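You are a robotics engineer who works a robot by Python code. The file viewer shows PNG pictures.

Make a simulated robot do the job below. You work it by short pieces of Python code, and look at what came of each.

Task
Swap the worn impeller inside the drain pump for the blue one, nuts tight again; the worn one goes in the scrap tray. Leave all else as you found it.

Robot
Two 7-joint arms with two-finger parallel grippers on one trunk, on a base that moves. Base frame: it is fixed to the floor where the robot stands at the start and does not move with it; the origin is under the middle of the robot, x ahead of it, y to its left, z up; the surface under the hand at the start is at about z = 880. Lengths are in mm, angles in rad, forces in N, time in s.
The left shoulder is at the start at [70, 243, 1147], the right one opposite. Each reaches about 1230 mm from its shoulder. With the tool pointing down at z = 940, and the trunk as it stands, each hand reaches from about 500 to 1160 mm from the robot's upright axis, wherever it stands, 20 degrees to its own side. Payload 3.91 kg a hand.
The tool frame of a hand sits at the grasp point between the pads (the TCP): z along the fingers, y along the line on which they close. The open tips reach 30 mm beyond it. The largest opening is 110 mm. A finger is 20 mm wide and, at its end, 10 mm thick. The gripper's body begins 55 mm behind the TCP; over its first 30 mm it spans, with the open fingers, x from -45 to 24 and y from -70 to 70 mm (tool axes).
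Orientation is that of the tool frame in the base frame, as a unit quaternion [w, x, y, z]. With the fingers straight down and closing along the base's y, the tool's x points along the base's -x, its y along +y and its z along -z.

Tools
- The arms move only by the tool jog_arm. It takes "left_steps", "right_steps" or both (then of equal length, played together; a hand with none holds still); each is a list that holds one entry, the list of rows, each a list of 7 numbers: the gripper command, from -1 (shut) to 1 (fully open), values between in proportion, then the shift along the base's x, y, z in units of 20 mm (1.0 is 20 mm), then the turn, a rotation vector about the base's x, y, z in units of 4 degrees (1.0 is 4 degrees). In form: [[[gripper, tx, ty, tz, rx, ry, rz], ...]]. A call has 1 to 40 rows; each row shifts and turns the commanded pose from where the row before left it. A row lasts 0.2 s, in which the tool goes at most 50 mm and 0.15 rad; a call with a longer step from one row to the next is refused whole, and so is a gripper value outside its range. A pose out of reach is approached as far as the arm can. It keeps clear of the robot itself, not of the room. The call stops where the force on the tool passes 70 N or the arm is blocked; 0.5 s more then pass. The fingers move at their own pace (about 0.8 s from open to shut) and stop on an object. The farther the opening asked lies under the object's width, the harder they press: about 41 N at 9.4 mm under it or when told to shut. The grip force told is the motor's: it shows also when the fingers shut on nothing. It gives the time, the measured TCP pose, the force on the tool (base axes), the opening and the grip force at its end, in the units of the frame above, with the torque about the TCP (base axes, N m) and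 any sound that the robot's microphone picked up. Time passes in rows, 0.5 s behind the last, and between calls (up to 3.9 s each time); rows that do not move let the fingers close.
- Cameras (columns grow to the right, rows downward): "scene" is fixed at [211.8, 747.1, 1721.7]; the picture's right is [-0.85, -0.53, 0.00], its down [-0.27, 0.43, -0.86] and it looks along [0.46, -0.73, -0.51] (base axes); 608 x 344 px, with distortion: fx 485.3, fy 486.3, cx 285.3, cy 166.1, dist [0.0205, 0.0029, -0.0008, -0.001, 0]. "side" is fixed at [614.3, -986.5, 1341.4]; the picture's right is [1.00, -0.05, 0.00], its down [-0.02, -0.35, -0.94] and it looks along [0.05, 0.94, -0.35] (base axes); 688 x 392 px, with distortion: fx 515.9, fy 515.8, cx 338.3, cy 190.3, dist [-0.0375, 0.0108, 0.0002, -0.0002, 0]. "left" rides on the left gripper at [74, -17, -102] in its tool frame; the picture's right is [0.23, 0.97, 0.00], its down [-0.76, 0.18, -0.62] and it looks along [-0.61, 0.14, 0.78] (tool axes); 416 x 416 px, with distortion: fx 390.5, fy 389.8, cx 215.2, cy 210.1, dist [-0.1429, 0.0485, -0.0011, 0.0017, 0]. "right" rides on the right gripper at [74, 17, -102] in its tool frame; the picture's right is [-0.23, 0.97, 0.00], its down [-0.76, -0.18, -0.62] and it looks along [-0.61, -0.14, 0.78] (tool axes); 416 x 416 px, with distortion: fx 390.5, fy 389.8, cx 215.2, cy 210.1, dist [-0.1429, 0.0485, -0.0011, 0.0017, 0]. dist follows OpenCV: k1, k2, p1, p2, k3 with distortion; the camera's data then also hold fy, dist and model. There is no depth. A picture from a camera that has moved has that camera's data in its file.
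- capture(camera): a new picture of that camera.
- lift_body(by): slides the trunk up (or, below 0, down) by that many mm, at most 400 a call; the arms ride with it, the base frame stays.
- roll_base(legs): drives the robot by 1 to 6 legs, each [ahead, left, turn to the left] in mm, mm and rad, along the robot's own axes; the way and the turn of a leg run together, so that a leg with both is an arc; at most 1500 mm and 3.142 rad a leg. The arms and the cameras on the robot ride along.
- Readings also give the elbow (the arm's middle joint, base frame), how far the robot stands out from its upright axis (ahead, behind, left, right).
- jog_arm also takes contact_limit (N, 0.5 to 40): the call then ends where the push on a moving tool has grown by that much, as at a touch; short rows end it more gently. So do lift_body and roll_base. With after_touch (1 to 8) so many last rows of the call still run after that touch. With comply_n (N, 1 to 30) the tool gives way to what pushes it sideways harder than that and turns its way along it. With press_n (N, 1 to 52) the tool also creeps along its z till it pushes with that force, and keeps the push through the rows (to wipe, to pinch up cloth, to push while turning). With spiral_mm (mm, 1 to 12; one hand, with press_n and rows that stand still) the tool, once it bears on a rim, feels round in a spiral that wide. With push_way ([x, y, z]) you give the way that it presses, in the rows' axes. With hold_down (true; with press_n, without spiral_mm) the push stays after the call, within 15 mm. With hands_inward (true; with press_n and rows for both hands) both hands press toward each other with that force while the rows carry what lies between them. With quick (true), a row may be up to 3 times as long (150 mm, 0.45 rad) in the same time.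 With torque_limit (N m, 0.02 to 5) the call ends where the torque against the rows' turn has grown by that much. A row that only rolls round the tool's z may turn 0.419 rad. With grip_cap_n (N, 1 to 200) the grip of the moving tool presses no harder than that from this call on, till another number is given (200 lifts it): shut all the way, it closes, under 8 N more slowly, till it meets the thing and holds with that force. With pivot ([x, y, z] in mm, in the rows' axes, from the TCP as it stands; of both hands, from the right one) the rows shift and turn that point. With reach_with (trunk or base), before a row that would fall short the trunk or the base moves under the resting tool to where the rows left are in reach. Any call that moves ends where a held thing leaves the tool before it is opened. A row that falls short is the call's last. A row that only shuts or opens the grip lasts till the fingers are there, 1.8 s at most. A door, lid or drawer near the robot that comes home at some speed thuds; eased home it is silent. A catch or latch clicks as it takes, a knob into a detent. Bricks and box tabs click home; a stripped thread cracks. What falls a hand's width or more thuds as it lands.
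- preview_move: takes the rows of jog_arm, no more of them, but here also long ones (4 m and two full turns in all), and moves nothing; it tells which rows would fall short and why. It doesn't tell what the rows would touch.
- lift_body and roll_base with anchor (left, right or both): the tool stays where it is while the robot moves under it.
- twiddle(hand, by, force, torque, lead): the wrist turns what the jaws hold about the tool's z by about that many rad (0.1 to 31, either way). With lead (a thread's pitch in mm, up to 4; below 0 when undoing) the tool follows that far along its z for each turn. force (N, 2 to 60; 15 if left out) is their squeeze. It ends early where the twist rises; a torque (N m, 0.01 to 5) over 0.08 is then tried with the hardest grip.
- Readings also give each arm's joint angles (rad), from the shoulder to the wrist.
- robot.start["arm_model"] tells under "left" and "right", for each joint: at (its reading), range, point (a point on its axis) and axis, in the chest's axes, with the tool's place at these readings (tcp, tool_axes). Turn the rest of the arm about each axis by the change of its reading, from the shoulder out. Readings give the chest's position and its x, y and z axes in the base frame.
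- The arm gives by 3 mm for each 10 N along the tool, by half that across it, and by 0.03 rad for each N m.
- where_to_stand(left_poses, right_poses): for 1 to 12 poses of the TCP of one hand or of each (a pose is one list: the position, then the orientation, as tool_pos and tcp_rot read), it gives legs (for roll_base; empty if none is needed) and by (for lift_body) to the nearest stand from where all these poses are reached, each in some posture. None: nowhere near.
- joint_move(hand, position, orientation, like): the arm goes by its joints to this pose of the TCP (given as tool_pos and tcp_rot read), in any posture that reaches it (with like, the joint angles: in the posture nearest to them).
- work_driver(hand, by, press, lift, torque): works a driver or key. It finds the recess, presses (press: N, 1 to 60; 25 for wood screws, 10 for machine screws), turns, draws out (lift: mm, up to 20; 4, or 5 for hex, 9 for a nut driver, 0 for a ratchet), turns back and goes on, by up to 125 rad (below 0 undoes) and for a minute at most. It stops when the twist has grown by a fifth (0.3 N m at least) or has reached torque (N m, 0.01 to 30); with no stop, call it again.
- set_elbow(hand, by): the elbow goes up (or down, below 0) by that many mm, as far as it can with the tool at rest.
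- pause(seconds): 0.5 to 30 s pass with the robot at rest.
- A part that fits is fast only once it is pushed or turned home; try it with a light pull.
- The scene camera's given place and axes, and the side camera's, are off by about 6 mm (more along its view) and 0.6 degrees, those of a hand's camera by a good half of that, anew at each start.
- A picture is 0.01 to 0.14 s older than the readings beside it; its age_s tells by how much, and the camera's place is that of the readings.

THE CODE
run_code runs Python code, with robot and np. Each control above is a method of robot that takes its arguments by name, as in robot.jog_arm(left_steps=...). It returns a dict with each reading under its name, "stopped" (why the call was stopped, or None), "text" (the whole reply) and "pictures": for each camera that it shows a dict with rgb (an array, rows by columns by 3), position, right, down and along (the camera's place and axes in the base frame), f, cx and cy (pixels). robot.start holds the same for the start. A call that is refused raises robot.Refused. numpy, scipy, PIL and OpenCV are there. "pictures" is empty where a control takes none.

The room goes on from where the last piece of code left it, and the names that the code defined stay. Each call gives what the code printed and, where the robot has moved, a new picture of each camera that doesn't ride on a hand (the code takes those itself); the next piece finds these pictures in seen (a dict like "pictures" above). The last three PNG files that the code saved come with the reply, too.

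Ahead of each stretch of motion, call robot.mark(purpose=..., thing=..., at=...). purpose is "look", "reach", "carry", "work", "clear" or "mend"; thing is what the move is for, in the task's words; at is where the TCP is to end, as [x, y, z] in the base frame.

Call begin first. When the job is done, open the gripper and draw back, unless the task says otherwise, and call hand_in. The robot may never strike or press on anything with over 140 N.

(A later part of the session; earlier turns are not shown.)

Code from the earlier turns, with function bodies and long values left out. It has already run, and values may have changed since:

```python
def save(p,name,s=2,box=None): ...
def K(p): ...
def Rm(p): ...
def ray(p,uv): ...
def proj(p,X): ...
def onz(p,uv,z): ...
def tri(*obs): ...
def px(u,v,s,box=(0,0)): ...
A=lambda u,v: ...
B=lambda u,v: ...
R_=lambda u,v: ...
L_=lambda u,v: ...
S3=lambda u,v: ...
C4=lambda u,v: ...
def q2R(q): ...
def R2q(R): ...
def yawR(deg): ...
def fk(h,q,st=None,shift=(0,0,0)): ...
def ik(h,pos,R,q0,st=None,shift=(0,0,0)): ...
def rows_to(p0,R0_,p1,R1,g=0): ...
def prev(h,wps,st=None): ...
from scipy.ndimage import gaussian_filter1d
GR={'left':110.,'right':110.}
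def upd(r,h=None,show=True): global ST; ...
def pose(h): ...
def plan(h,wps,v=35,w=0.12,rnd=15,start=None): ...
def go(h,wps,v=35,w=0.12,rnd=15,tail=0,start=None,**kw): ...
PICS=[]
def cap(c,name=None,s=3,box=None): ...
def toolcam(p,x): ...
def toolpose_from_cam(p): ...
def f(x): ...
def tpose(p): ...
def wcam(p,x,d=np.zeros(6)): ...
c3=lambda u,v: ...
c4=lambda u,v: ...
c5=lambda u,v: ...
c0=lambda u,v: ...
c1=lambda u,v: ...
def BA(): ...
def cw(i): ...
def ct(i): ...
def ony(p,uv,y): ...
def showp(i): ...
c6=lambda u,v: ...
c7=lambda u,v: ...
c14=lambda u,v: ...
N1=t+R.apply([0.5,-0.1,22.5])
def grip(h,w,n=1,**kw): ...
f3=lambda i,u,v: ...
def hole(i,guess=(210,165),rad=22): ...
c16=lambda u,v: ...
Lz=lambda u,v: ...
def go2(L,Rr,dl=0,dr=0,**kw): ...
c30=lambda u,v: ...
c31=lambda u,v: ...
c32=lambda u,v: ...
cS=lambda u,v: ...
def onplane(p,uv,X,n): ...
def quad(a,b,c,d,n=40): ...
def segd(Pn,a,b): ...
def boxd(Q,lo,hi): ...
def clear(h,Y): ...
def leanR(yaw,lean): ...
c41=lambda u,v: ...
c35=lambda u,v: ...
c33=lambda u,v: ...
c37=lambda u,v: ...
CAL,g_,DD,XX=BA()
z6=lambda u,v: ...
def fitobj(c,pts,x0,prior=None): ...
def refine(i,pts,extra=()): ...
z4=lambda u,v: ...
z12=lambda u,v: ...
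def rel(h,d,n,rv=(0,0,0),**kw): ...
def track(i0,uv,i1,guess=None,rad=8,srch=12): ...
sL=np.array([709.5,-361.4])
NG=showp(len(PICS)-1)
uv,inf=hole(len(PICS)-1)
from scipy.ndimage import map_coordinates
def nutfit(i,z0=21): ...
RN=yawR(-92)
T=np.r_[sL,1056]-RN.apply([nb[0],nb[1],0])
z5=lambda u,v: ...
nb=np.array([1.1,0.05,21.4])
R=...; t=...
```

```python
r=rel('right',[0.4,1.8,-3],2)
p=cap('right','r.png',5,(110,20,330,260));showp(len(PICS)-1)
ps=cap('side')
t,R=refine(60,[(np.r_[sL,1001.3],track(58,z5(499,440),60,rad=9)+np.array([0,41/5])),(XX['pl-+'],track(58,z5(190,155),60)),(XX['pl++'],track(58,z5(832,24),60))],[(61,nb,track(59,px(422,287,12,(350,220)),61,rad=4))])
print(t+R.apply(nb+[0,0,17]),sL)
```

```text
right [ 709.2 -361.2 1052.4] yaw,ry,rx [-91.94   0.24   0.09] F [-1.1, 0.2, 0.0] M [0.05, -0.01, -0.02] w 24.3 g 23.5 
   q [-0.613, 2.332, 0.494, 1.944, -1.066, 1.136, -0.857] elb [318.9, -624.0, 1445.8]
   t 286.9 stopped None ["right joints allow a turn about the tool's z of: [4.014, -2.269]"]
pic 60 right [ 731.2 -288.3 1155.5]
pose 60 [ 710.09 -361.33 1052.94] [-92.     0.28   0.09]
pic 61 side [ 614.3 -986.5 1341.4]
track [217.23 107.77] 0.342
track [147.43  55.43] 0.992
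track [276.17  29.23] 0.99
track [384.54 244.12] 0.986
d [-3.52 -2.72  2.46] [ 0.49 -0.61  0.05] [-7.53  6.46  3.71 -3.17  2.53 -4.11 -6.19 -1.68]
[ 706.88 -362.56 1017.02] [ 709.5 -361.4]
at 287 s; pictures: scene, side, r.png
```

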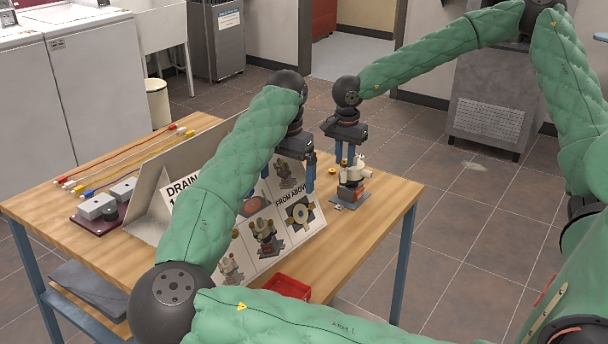

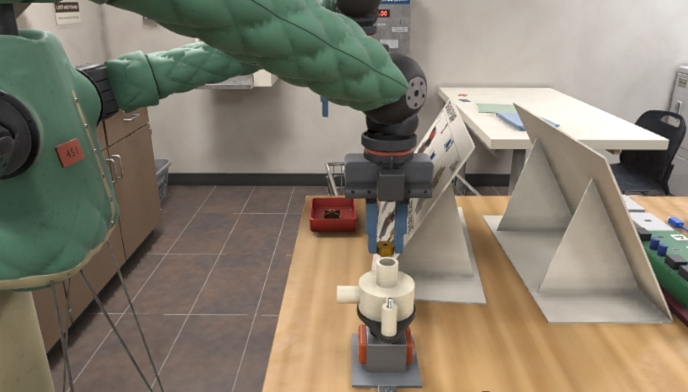

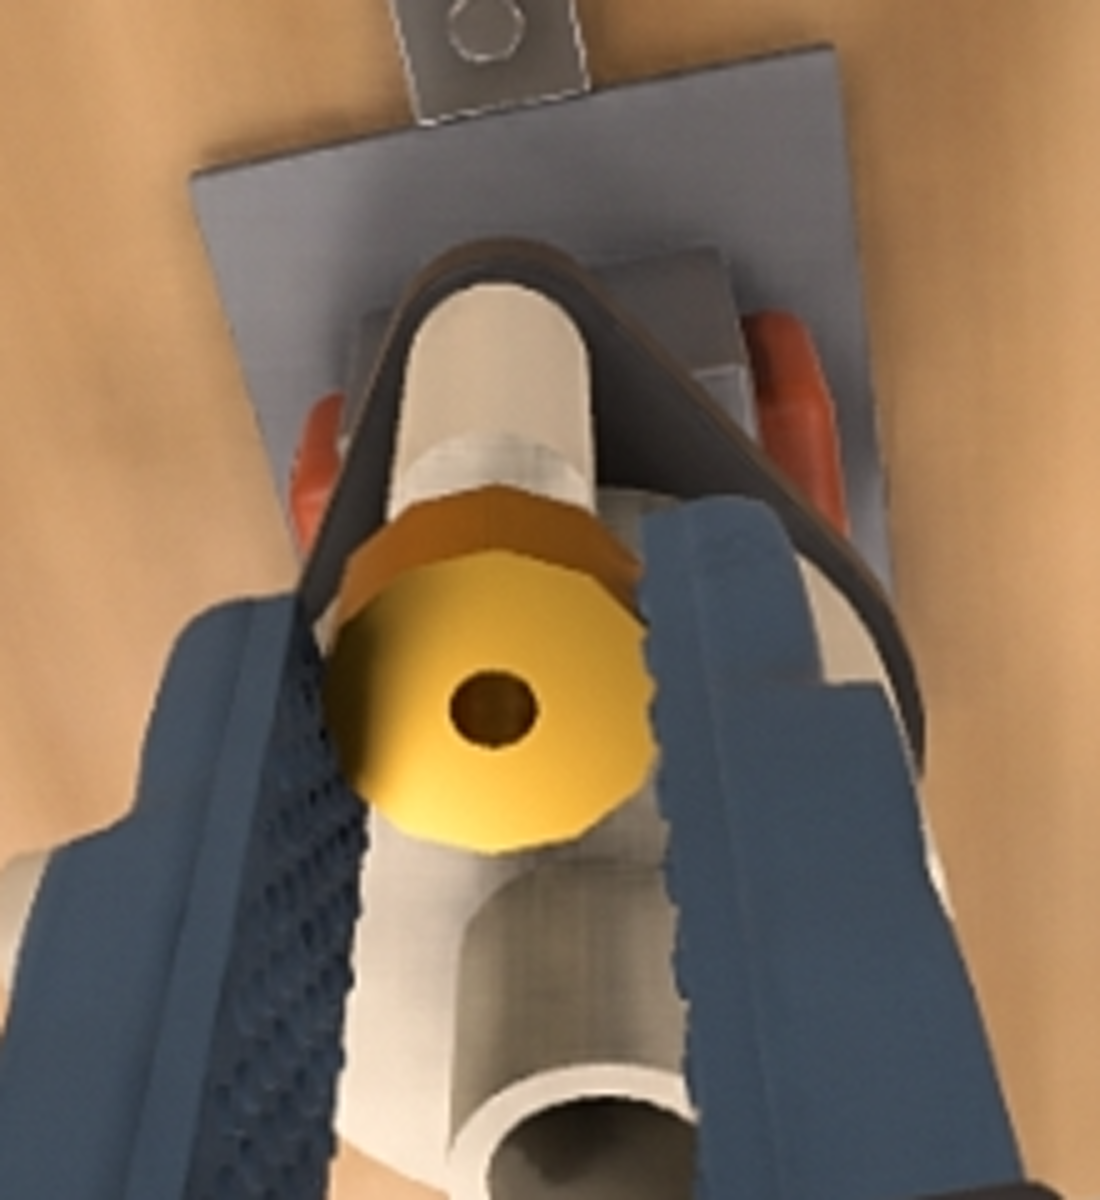

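```python
t,R=refine(60,[(np.r_[sL,1001.3],z5(498,522)),(XX['pl-+'],(147.43,55.43)),(XX['pl++'],(276.17,29.23))],[(61,nb,(384.54,244.12))])
b=t+R.apply(nb+[0,0,17]);e=sL-b[:2];print(b,e)
if np.linalg.norm(e)<1:
    r=rel('right',[0,0,-15],10,contact_limit=5)
    p=cap('right','r.png',5,(110,20,330,260));showp(len(PICS)-1)
    ps=cap('side','c.png',12,(350,220,420,300))
```

```text
d [-0.39 -1.01  0.81] [-0.    0.07  0.02] [ 0.48  0.48 -0.38  0.27 -0.26 -0.31  0.24  0.17]
[ 709.55 -361.18 1015.35] [-0.05 -0.22]
right [ 709.9 -361.  1043.9] yaw,ry,rx [-92.11   0.24  -0.08] F [-1.0, -4.1, -0.3] M [-0.12, 0.01, 0.0] w 24.3 g 22.2 
   q [-0.628, 2.328, 0.497, 1.948, -1.084, 1.131, -0.846] elb [322.3, -621.3, 1438.2]
   t 289.1 stopped stopped in row 8 (right hand): the force on the tool changed by as much as was asked; the commanded pose now lies on the row's line, as far along as the tool got ["right joints allow a turn about the tool's z of: [4.014, -2.269]", "stopped in row 8 (right hand): the force on the tool changed by as much as was asked; the commanded pose now lies on the row's line, as far along as the tool got"]
pic 62 right [ 730.7 -289.3 1146.1]
pose 62 [ 710.15 -361.96 1044.16] [-92.06   0.32  -0.11]
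pic 63 side [ 614.3 -986.5 1341.4]
at 289 s; pictures: scene, side, r.png, c.png
```

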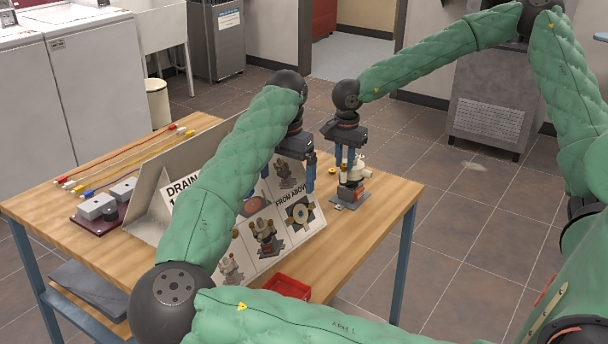

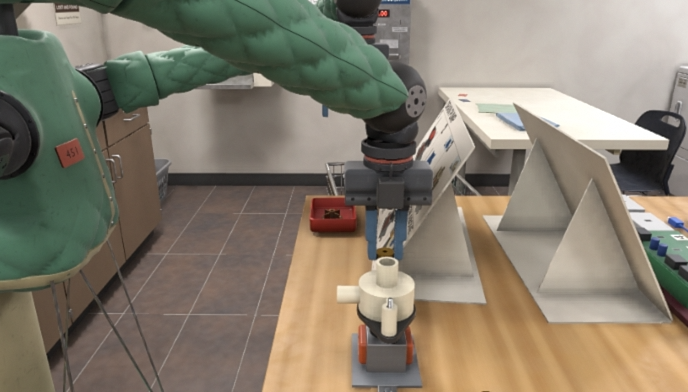

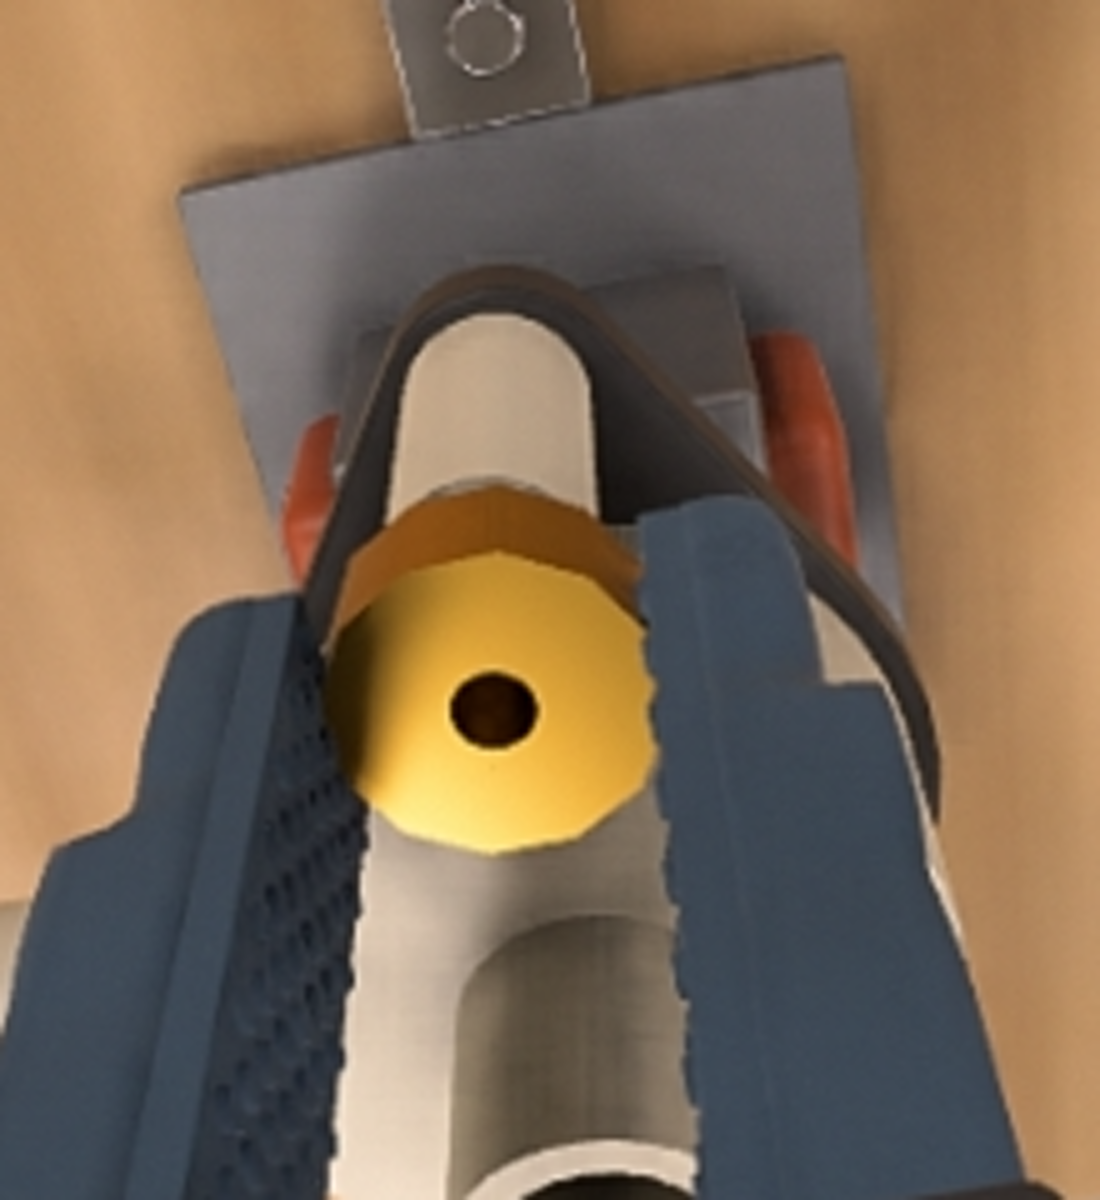

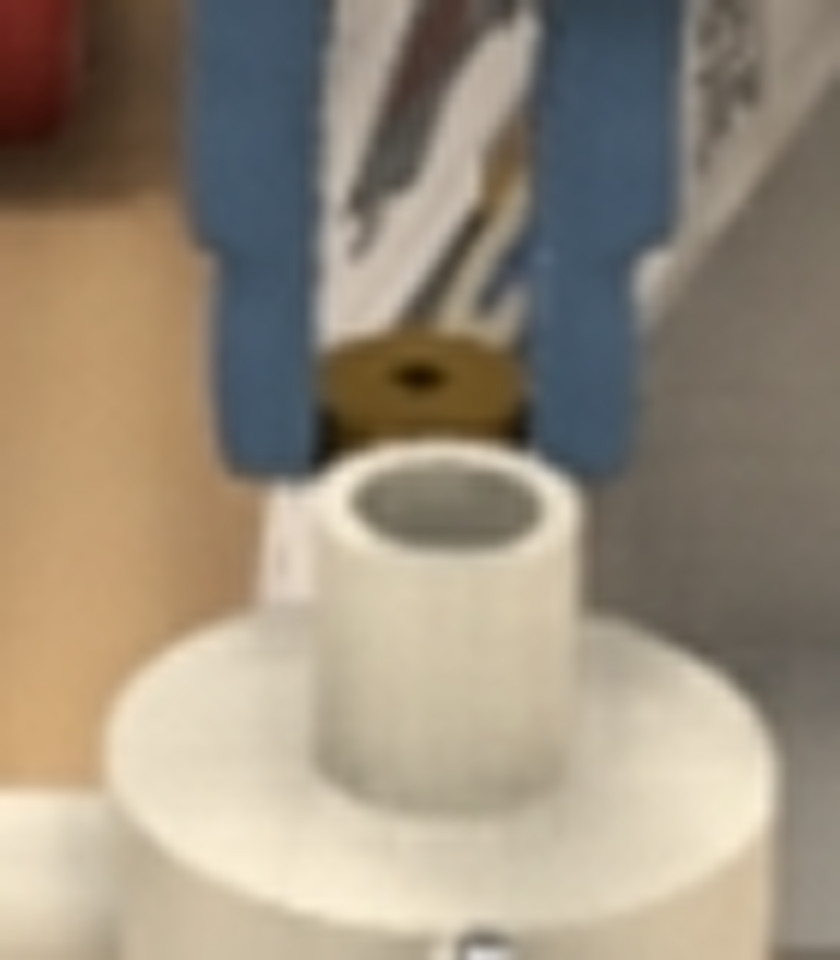

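```python
robot.mark(purpose='work',thing='far nut: screw down tight',at=[709,-362,1039])
r=upd(robot.twiddle(hand='right',by=31,force=15,torque=0.5,lead=1.0),'right')
p=cap('right','r.png',5,(110,20,330,260));showp(len(PICS)-1)
ps=cap('side','c.png',12,(350,220,420,300))
```

```text
right [ 708.7 -360.1 1037.6] yaw,ry,rx [56.72 -0.25  0.26] F [0.4, 0.1, -0.7] M [0.0, -0.02, 0.03] w 38.2 g 0.0 
   q [-0.517, 2.559, 0.227, 1.955, -0.831, 0.892, 2.66] elb [326.3, -534.6, 1523.4]
   t 350.2 stopped None ['left_mean force: [0.21, -0.15, -0.01]', 'right_mean force: [0.35, -0.34, 0.24]', 'fingers rolled: 25.656', 'strokes: 9']
pic 64 right [ 654.8 -413.7 1140.5]
pose 64 [ 709.35 -360.48 1038.23] [56.76 -0.25  0.19]
pic 65 side [ 614.3 -986.5 1341.4]
at 350 s; pictures: scene, side, r.png, c.png
```

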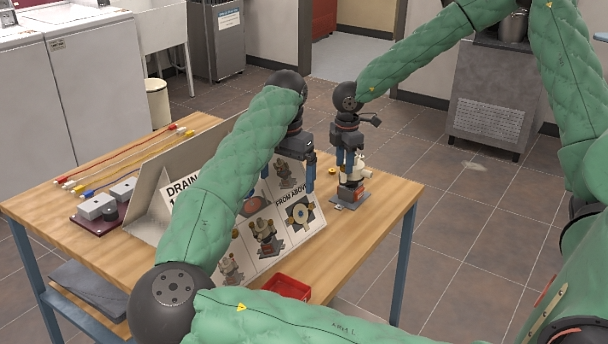

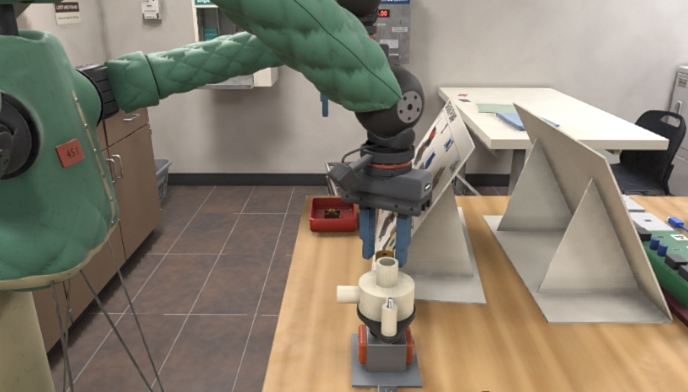

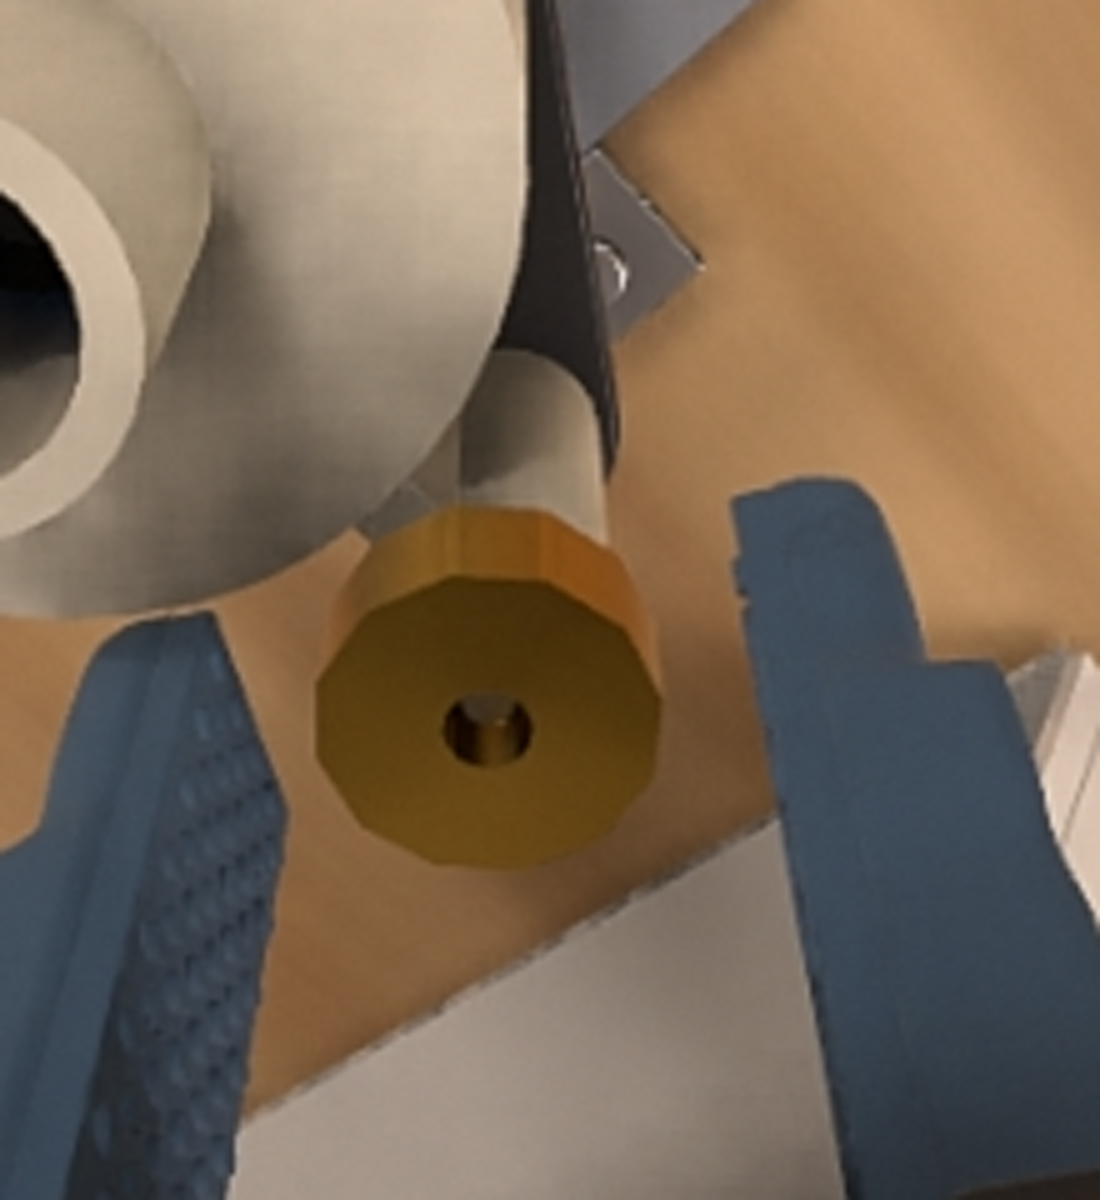

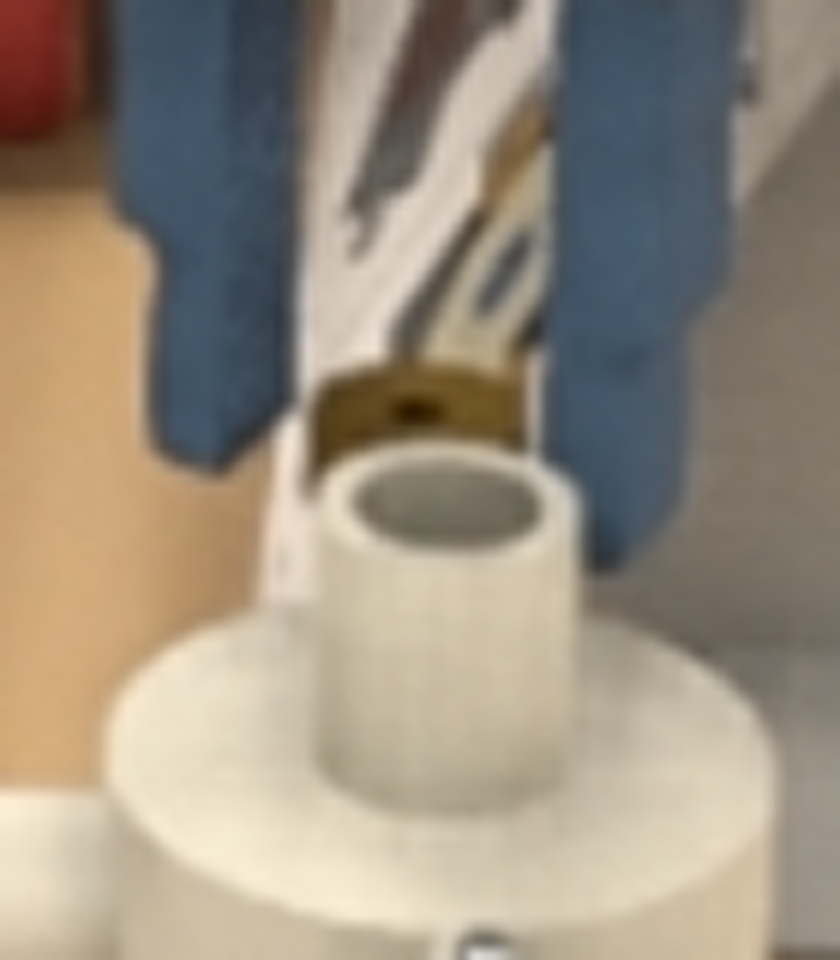

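```python
r=upd(robot.twiddle(hand='right',by=6,force=15,torque=0.5,lead=1.0),'right')
p=cap('right','r.png',5,(110,20,330,260));showp(len(PICS)-1)
ps=cap('side','c.png',12,(350,220,420,300))
```

```text
right [ 711.4 -361.9 1036.7] yaw,ry,rx [132.71  -0.68  -0.17] F [-0.2, -0.1, -0.7] M [0.02, 0.02, 0.02] w 39.1 g 0.1 
   q [-0.52, 2.557, 0.229, 1.955, -0.846, 0.887, 1.344] elb [329.1, -533.9, 1524.1]
   t 377.1 stopped None ['left_mean force: [-0.14, -0.34, -0.27]', 'right_mean force: [-0.51, 0.34, -0.14]', 'fingers rolled: 6.004', 'strokes: 5']
pic 66 right [ 747.7 -428.3 1140.4]
pose 66 [ 711.39 -362.29 1037.21] [132.75  -0.75  -0.15]
pic 67 side [ 614.3 -986.5 1341.4]
at 377 s; pictures: scene, side, r.png, c.png
```

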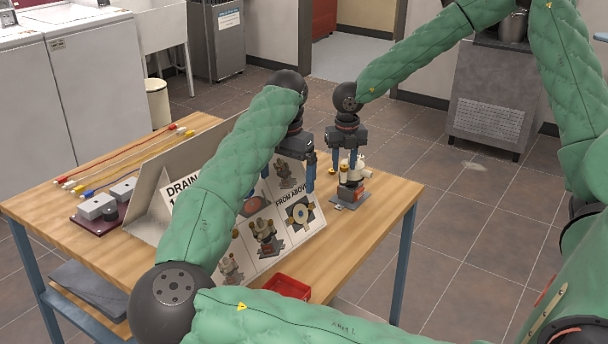

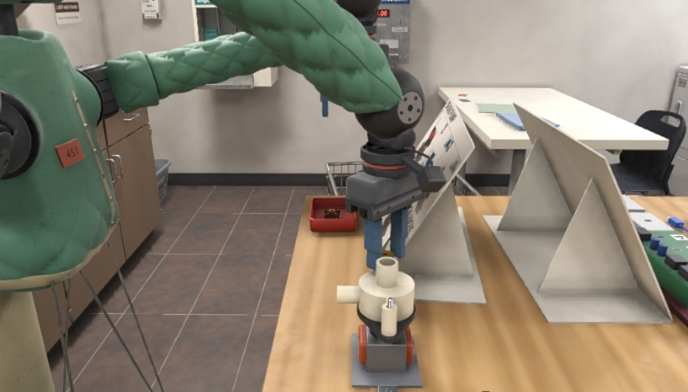

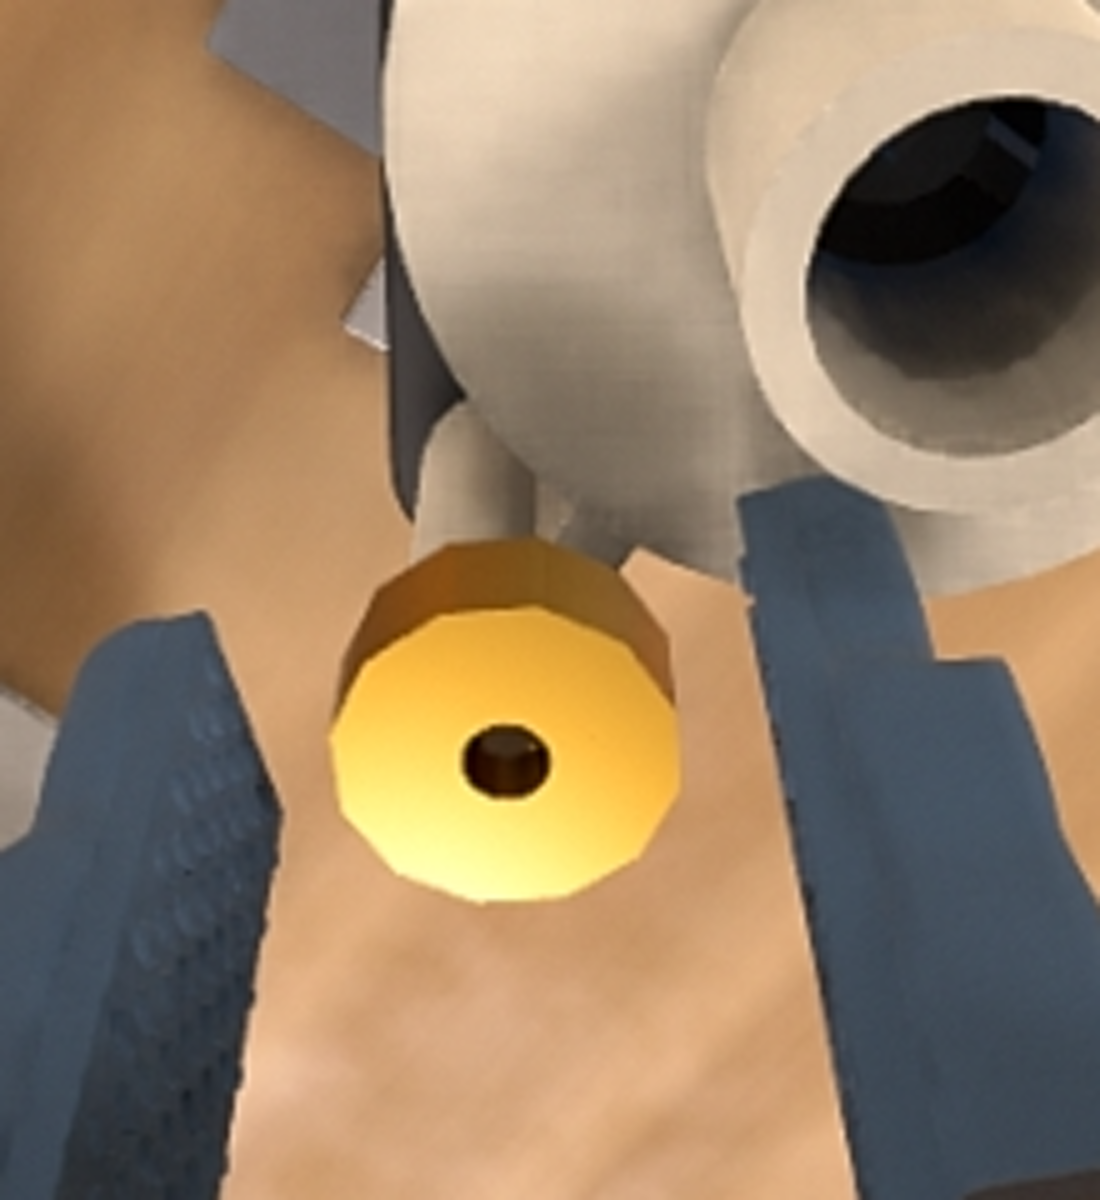

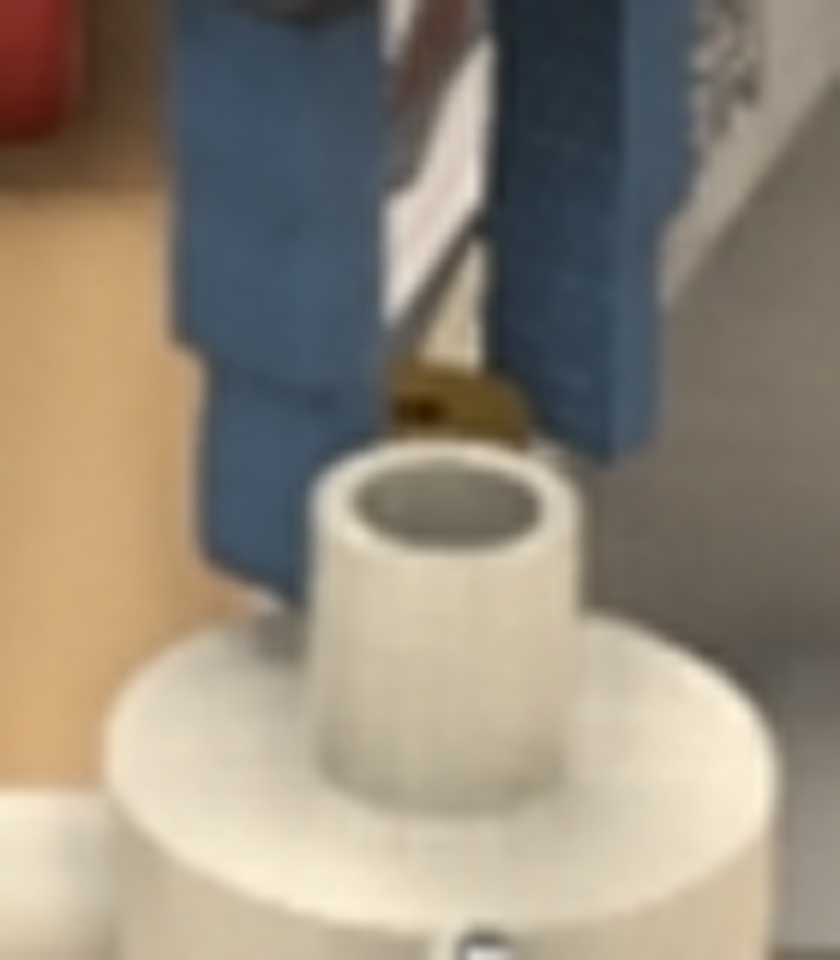

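```python
def nutang(i,z=1018,guess=(210,167)):
    uv,_=hole(i,guess);c=cw(i);C=onz(c,uv,z);im=PICS[i]['rgb'].astype(float)
    rr=np.linspace(11.3,14.5,65);an=np.radians(np.arange(0,360,1.));out=[]
    for a in an:
        U=proj(c,C+np.c_[rr*np.cos(a),rr*np.sin(a),0*rr])
        d=sum(np.gradient(gaussian_filter1d(map_coordinates(im[...,k],[U[:,1],U[:,0]],order=1),3))**2 for k in range(3));out.append(rr[np.argmax(d)])
    out=np.array(out);from scipy.ndimage import median_filter
    e=np.clip(out-median_filter(out,31,mode='wrap'),-.4,.4);F=(e*np.exp(12j*an)).mean()
    return C,round(np.degrees(np.angle(F))/12%30,1),round(abs(F),3)
for i in (17,64,66,6):print(i,nutang(i))
for j in (16,63,65,67): track(16,(385.5,253),j,rad=3,srch=5)
save(np.hstack([PICS[j]['rgb'][243:263,372:398] for j in (16,63,65,67)]),'c.png',14)
ims=[]
for i in (17,64,66):
    u,v=map(lambda a:int(round(a)),hole(i,(210,167))[0]);a=PICS[i]['rgb'][v-14:v+14,u-14:u+14].astype(float);ims.append(255*(a/255)**.6)
save(np.hstack(ims),'a.png',14)
```

```text
17 (array([ 709.49, -361.54, 1018.  ]), np.float64(26.3), np.float64(0.075))
64 (array([ 710.86, -362.21, 1018.  ]), np.float64(23.1), np.float64(0.013))
66 (array([ 710.02, -360.82, 1018.  ]), np.float64(19.5), np.float64(0.082))
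6 (array([ 702.09, -466.75, 1018.  ]), np.float64(26.4), np.float64(0.075))
track [385.5 253. ] 1.0
track [385.5  250.17] 0.957
track [385.33 253.  ] 0.979
track [385.67 253.  ] 0.956
at 377 s; pictures: c.png, a.png
```

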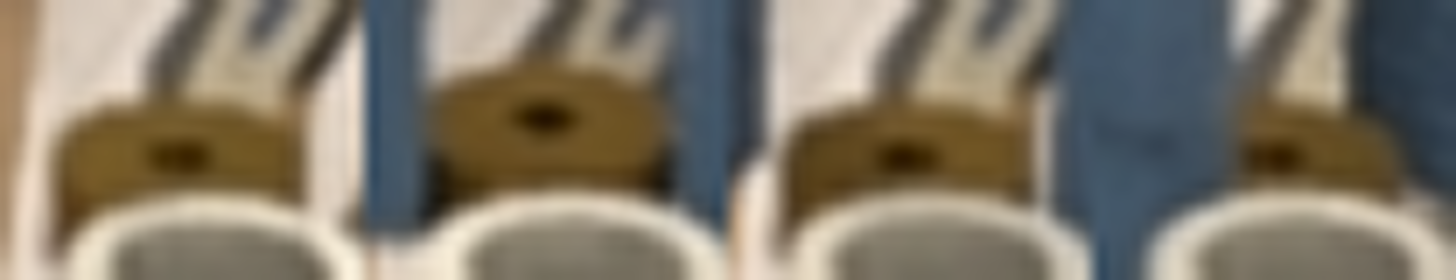

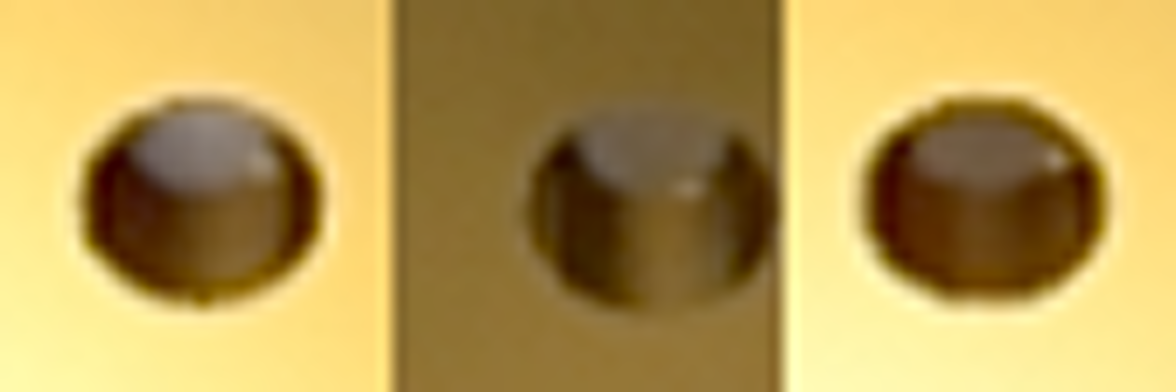

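```python
GR['right']=39
r=go('right',[([710,-361,1038],yawR(124.5),31)],v=5,w=0.1,start=tpose(PICS[66]))
r=grip('right',0,n=2)
p=cap('right','a.png',5,(110,60,330,260))
r=rel('right',[0,0,0],20,rv=(0,0,-30),torque_limit=0.5)
p=cap('right','r.png',5,(110,60,330,260));showp(len(PICS)-1)
```

```text
right [ 710.4 -361.8 1038.3] yaw,ry,rx [124.62   0.1    0.05] F [-0.4, -0.3, -0.6] M [0.03, -0.02, 0.0] w 31.3 g 0.0 
   q [-0.552, 2.468, 0.319, 1.951, -0.939, 0.979, 1.555] elb [324.8, -571.8, 1492.2]
   t 378.6 stopped None ["right joints allow a turn about the tool's z of: [1.396, -4.712]"]
right [ 710.7 -362.  1038.4] yaw,ry,rx [124.62   0.2    0.11] F [3.3, -0.5, 0.8] M [-0.13, -0.03, 0.07] w 24.0 g 40.9 
   q [-0.552, 2.468, 0.319, 1.95, -0.937, 0.979, 1.553] elb [327.2, -571.2, 1493.1]
   t 379.7 stopped None ['left_mean force: [-0.24, -0.12, -0.08]', 'right_mean force: [0.72, -0.71, 0.06]', "right joints allow a turn about the tool's z of: [1.396, -4.712]"]
pic 68 right [ 738.3 -432.7 1140.9]
right [ 710.3 -361.6 1038.4] yaw,ry,rx [95.43  0.08  0.08] F [-2.7, -0.1, 0.3] M [-0.04, 0.06, 0.23] w 24.8 g 40.9 
   q [-0.614, 2.36, 0.45, 1.95, -1.056, 1.084, 2.145] elb [323.3, -612.9, 1453.9]
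   t 385.8 stopped None ["right joints allow a turn about the tool's z of: [0.873, -5.236]"]
pic 69 right [ 699.9 -436.7 1140.1]
pose 69 [ 710.04 -361.36 1038.36] [95.4   0.08  0.13]
at 386 s; pictures: scene, side, a.png, r.png
```

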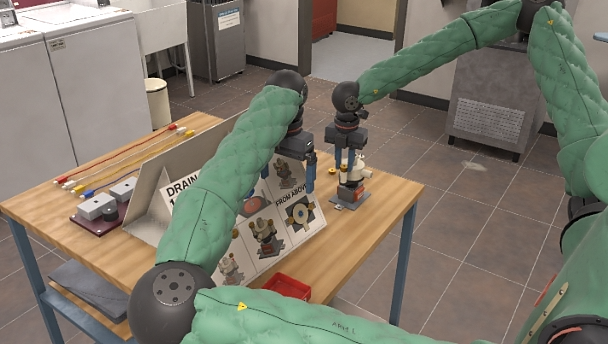

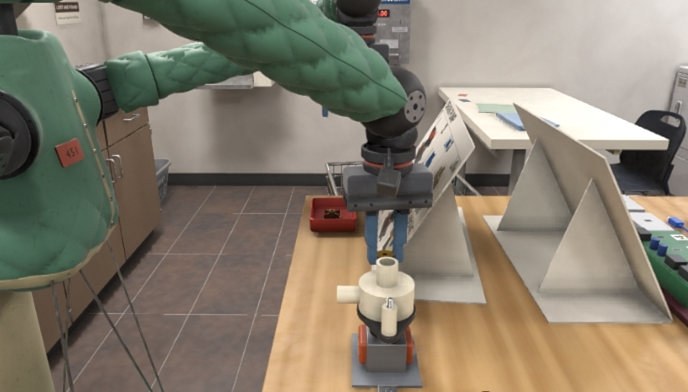

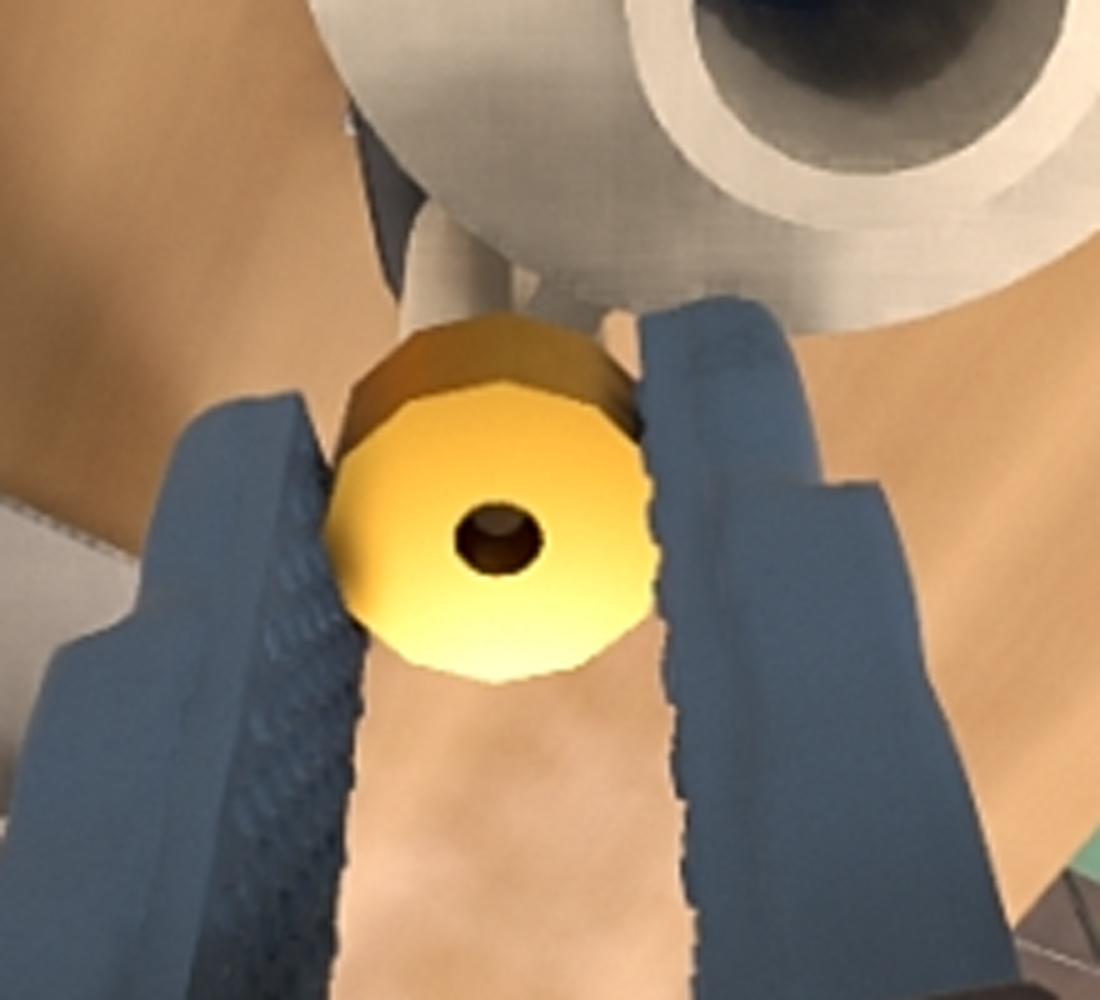

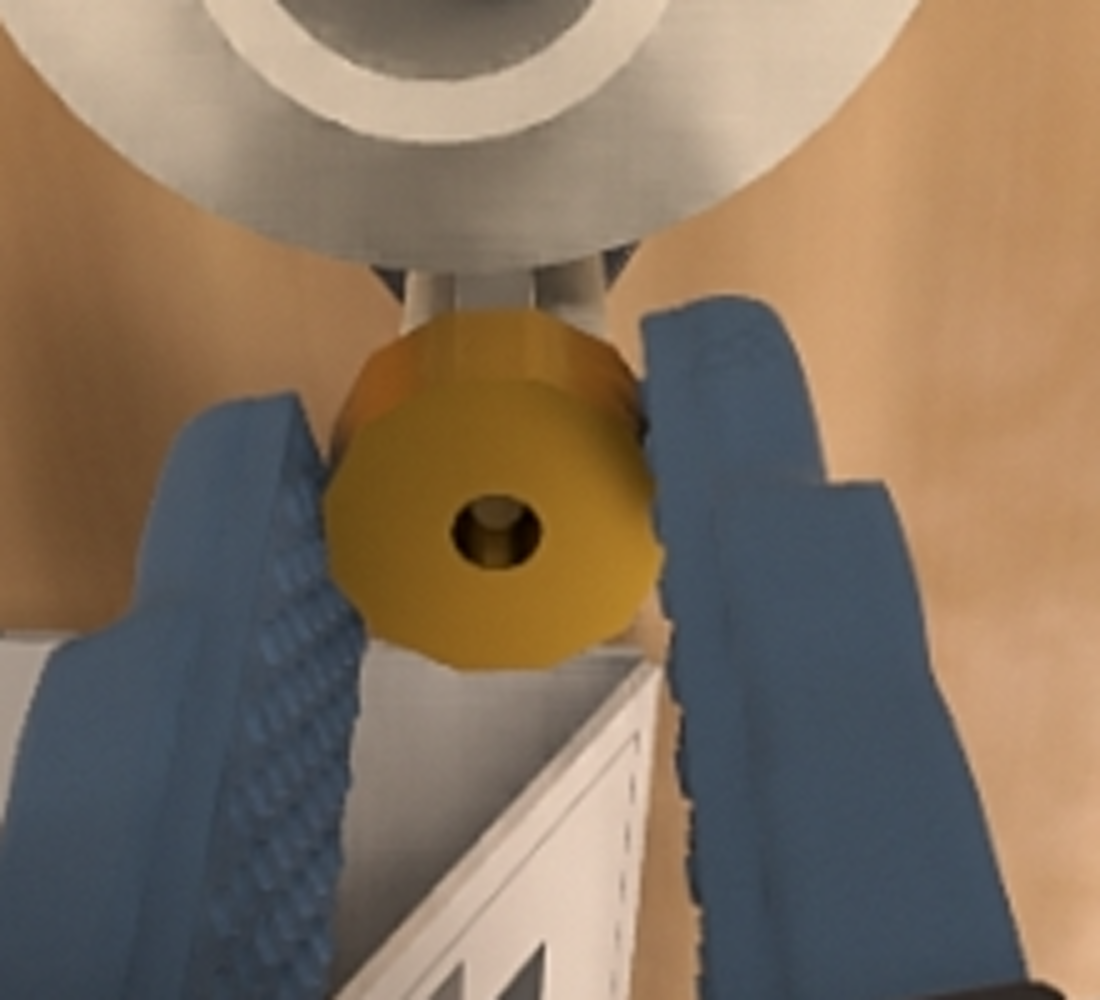

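```python
z5b=lambda u,v:px(u,v,5,(110,60))
def angs(i,cen,cor):
    C=onz(cw(i),z5b(*cen),1018);Y=np.array([onz(cw(i),z5b(*a),1018) for a in cor])-C
    return np.degrees(np.arctan2(Y[:,1],Y[:,0]))%30
print(nutang(68),angs(68,(499,539),[(502,379),(587,398),(412,397),(497,683)]),angs(69,(496,531),[(452,668),(541,670),(373,629),(324,485),(326,561)]))
r=rel('right',[0,0,0],15,rv=(0,0,-33),torque_limit=0.4)
p=cap('right','r.png',5,(110,60,330,260));showp(len(PICS)-1)
```

```text
(array([ 709.75, -360.85, 1018.  ]), np.float64(19.6), np.float64(0.079)) [19.98 23.18 18.28 20.18] [6.35 6.96 4.93 4.31 3.59]
right [ 710.1 -361.5 1038.5] yaw,ry,rx [62.01  0.16  0.04] F [-2.3, -0.3, 1.7] M [-0.02, 0.0, 0.23] w 24.8 g 41.1 
   q [-0.595, 2.382, 0.419, 1.951, -1.033, 1.061, 2.712] elb [324.4, -605.7, 1458.3]
   t 389.6 stopped None ["right joints allow a turn about the tool's z of: [0.349, -5.76]"]
pic 70 right [ 659.6 -418.7 1141. ]
pose 70 [ 709.73 -361.45 1038.74] [62.02  0.06 -0.  ]
at 390 s; pictures: scene, side, r.png
```

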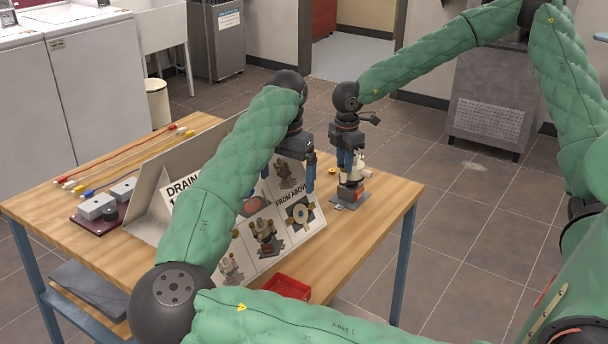

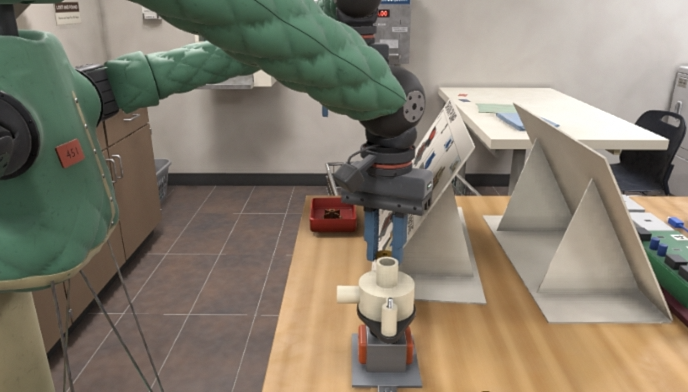

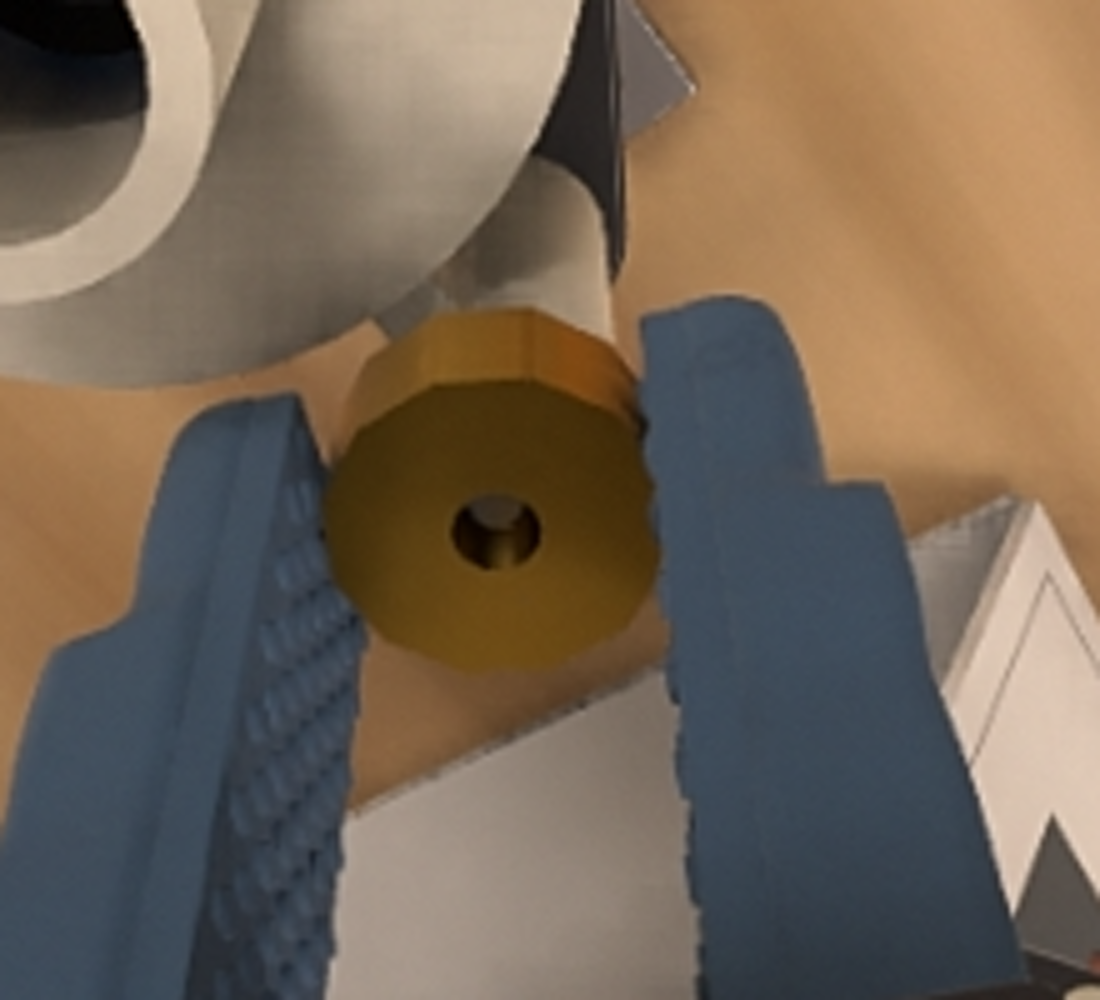

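```python
a=angs(70,(496,532),[(437,385),(528,379),(463,672),(551,668),(379,636)]);print(a,a.mean())
t,R=tpose(PICS[70])
robot.mark(purpose='clear',thing='far nut, tight',at=[710,-361,1088])
grip('right',35)
robot.mark(purpose='reach',thing='near nut on the table',at=[818,-510,918])
N1e=onz(cw(56),z5b(454,953),897);print(N1e,N1)
N1p=np.array([818.3,-509.6])
r=go('right',[(t+[0,0,32],R),(t+[0,0,52],yawR(75),38),([770,-440,1088],yawR(150),40),([815,-503,1040],yawR(-140)),(np.r_[N1p,975],yawR(-92)),(np.r_[N1p,938],yawR(-92))],v=25,w=0.145,rnd=10,start=(t,R))
p=cap('right','r.png',5,(110,60,330,260));showp(len(PICS)-1)
uv,inf=hole(len(PICS)-1,proj(cw(len(PICS)-1),N1),rad=16);N1m=onz(cw(len(PICS)-1),uv,896.3);print(uv,inf,N1m)
ps=cap('side','c.png',8,(330,200,450,370))
```

```text
[7.06 8.18 6.88 7.2  4.65] 6.7945243751310995
right [ 709.9 -361.5 1038.1] yaw,ry,rx [61.44  0.12  0.2 ] F [1.1, -1.0, 0.2] M [-0.01, 0.01, -0.03] w 34.9 g 0.0 
   q [-0.593, 2.382, 0.417, 1.953, -1.031, 1.059, 2.721] elb [324.4, -605.7, 1458.3]
   t 390.6 stopped None ['left_mean force: [-0.32, 0.02, 0.22]', 'right_mean force: [-0.94, 0.22, 1.12]', "right joints allow a turn about the tool's z of: [0.349, -5.76]"]
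[ 818.7  -507.82  897.  ] [ 819.   -509.85  895.27]
right [ 819.3 -510.3  936.6] yaw,ry,rx [-92.59   0.65   0.01] F [0.4, 0.0, 0.1] M [0.03, 0.01, -0.03] w 40.7 g 0.0 
   q [-0.956, 2.218, 0.634, 1.581, -1.19, 1.169, -1.115] elb [365.2, -662.2, 1318.6]
   t 397.0 stopped None ["right joints allow a turn about the tool's z of: [4.363, -1.92]"]
pic 71 right [ 839.9 -436.3 1040.2]
pose 71 [ 818.98 -509.8   937.43] [-92.56   0.6    0.06]
(np.float64(208.75316455696202), np.float64(135.00632911392404)) (np.int32(15), np.int32(13), np.int32(158)) [ 818.74 -508.2   896.3 ]
pic 72 side [ 614.3 -986.5 1341.4]
at 397 s; pictures: scene, side, r.png, c.png
```

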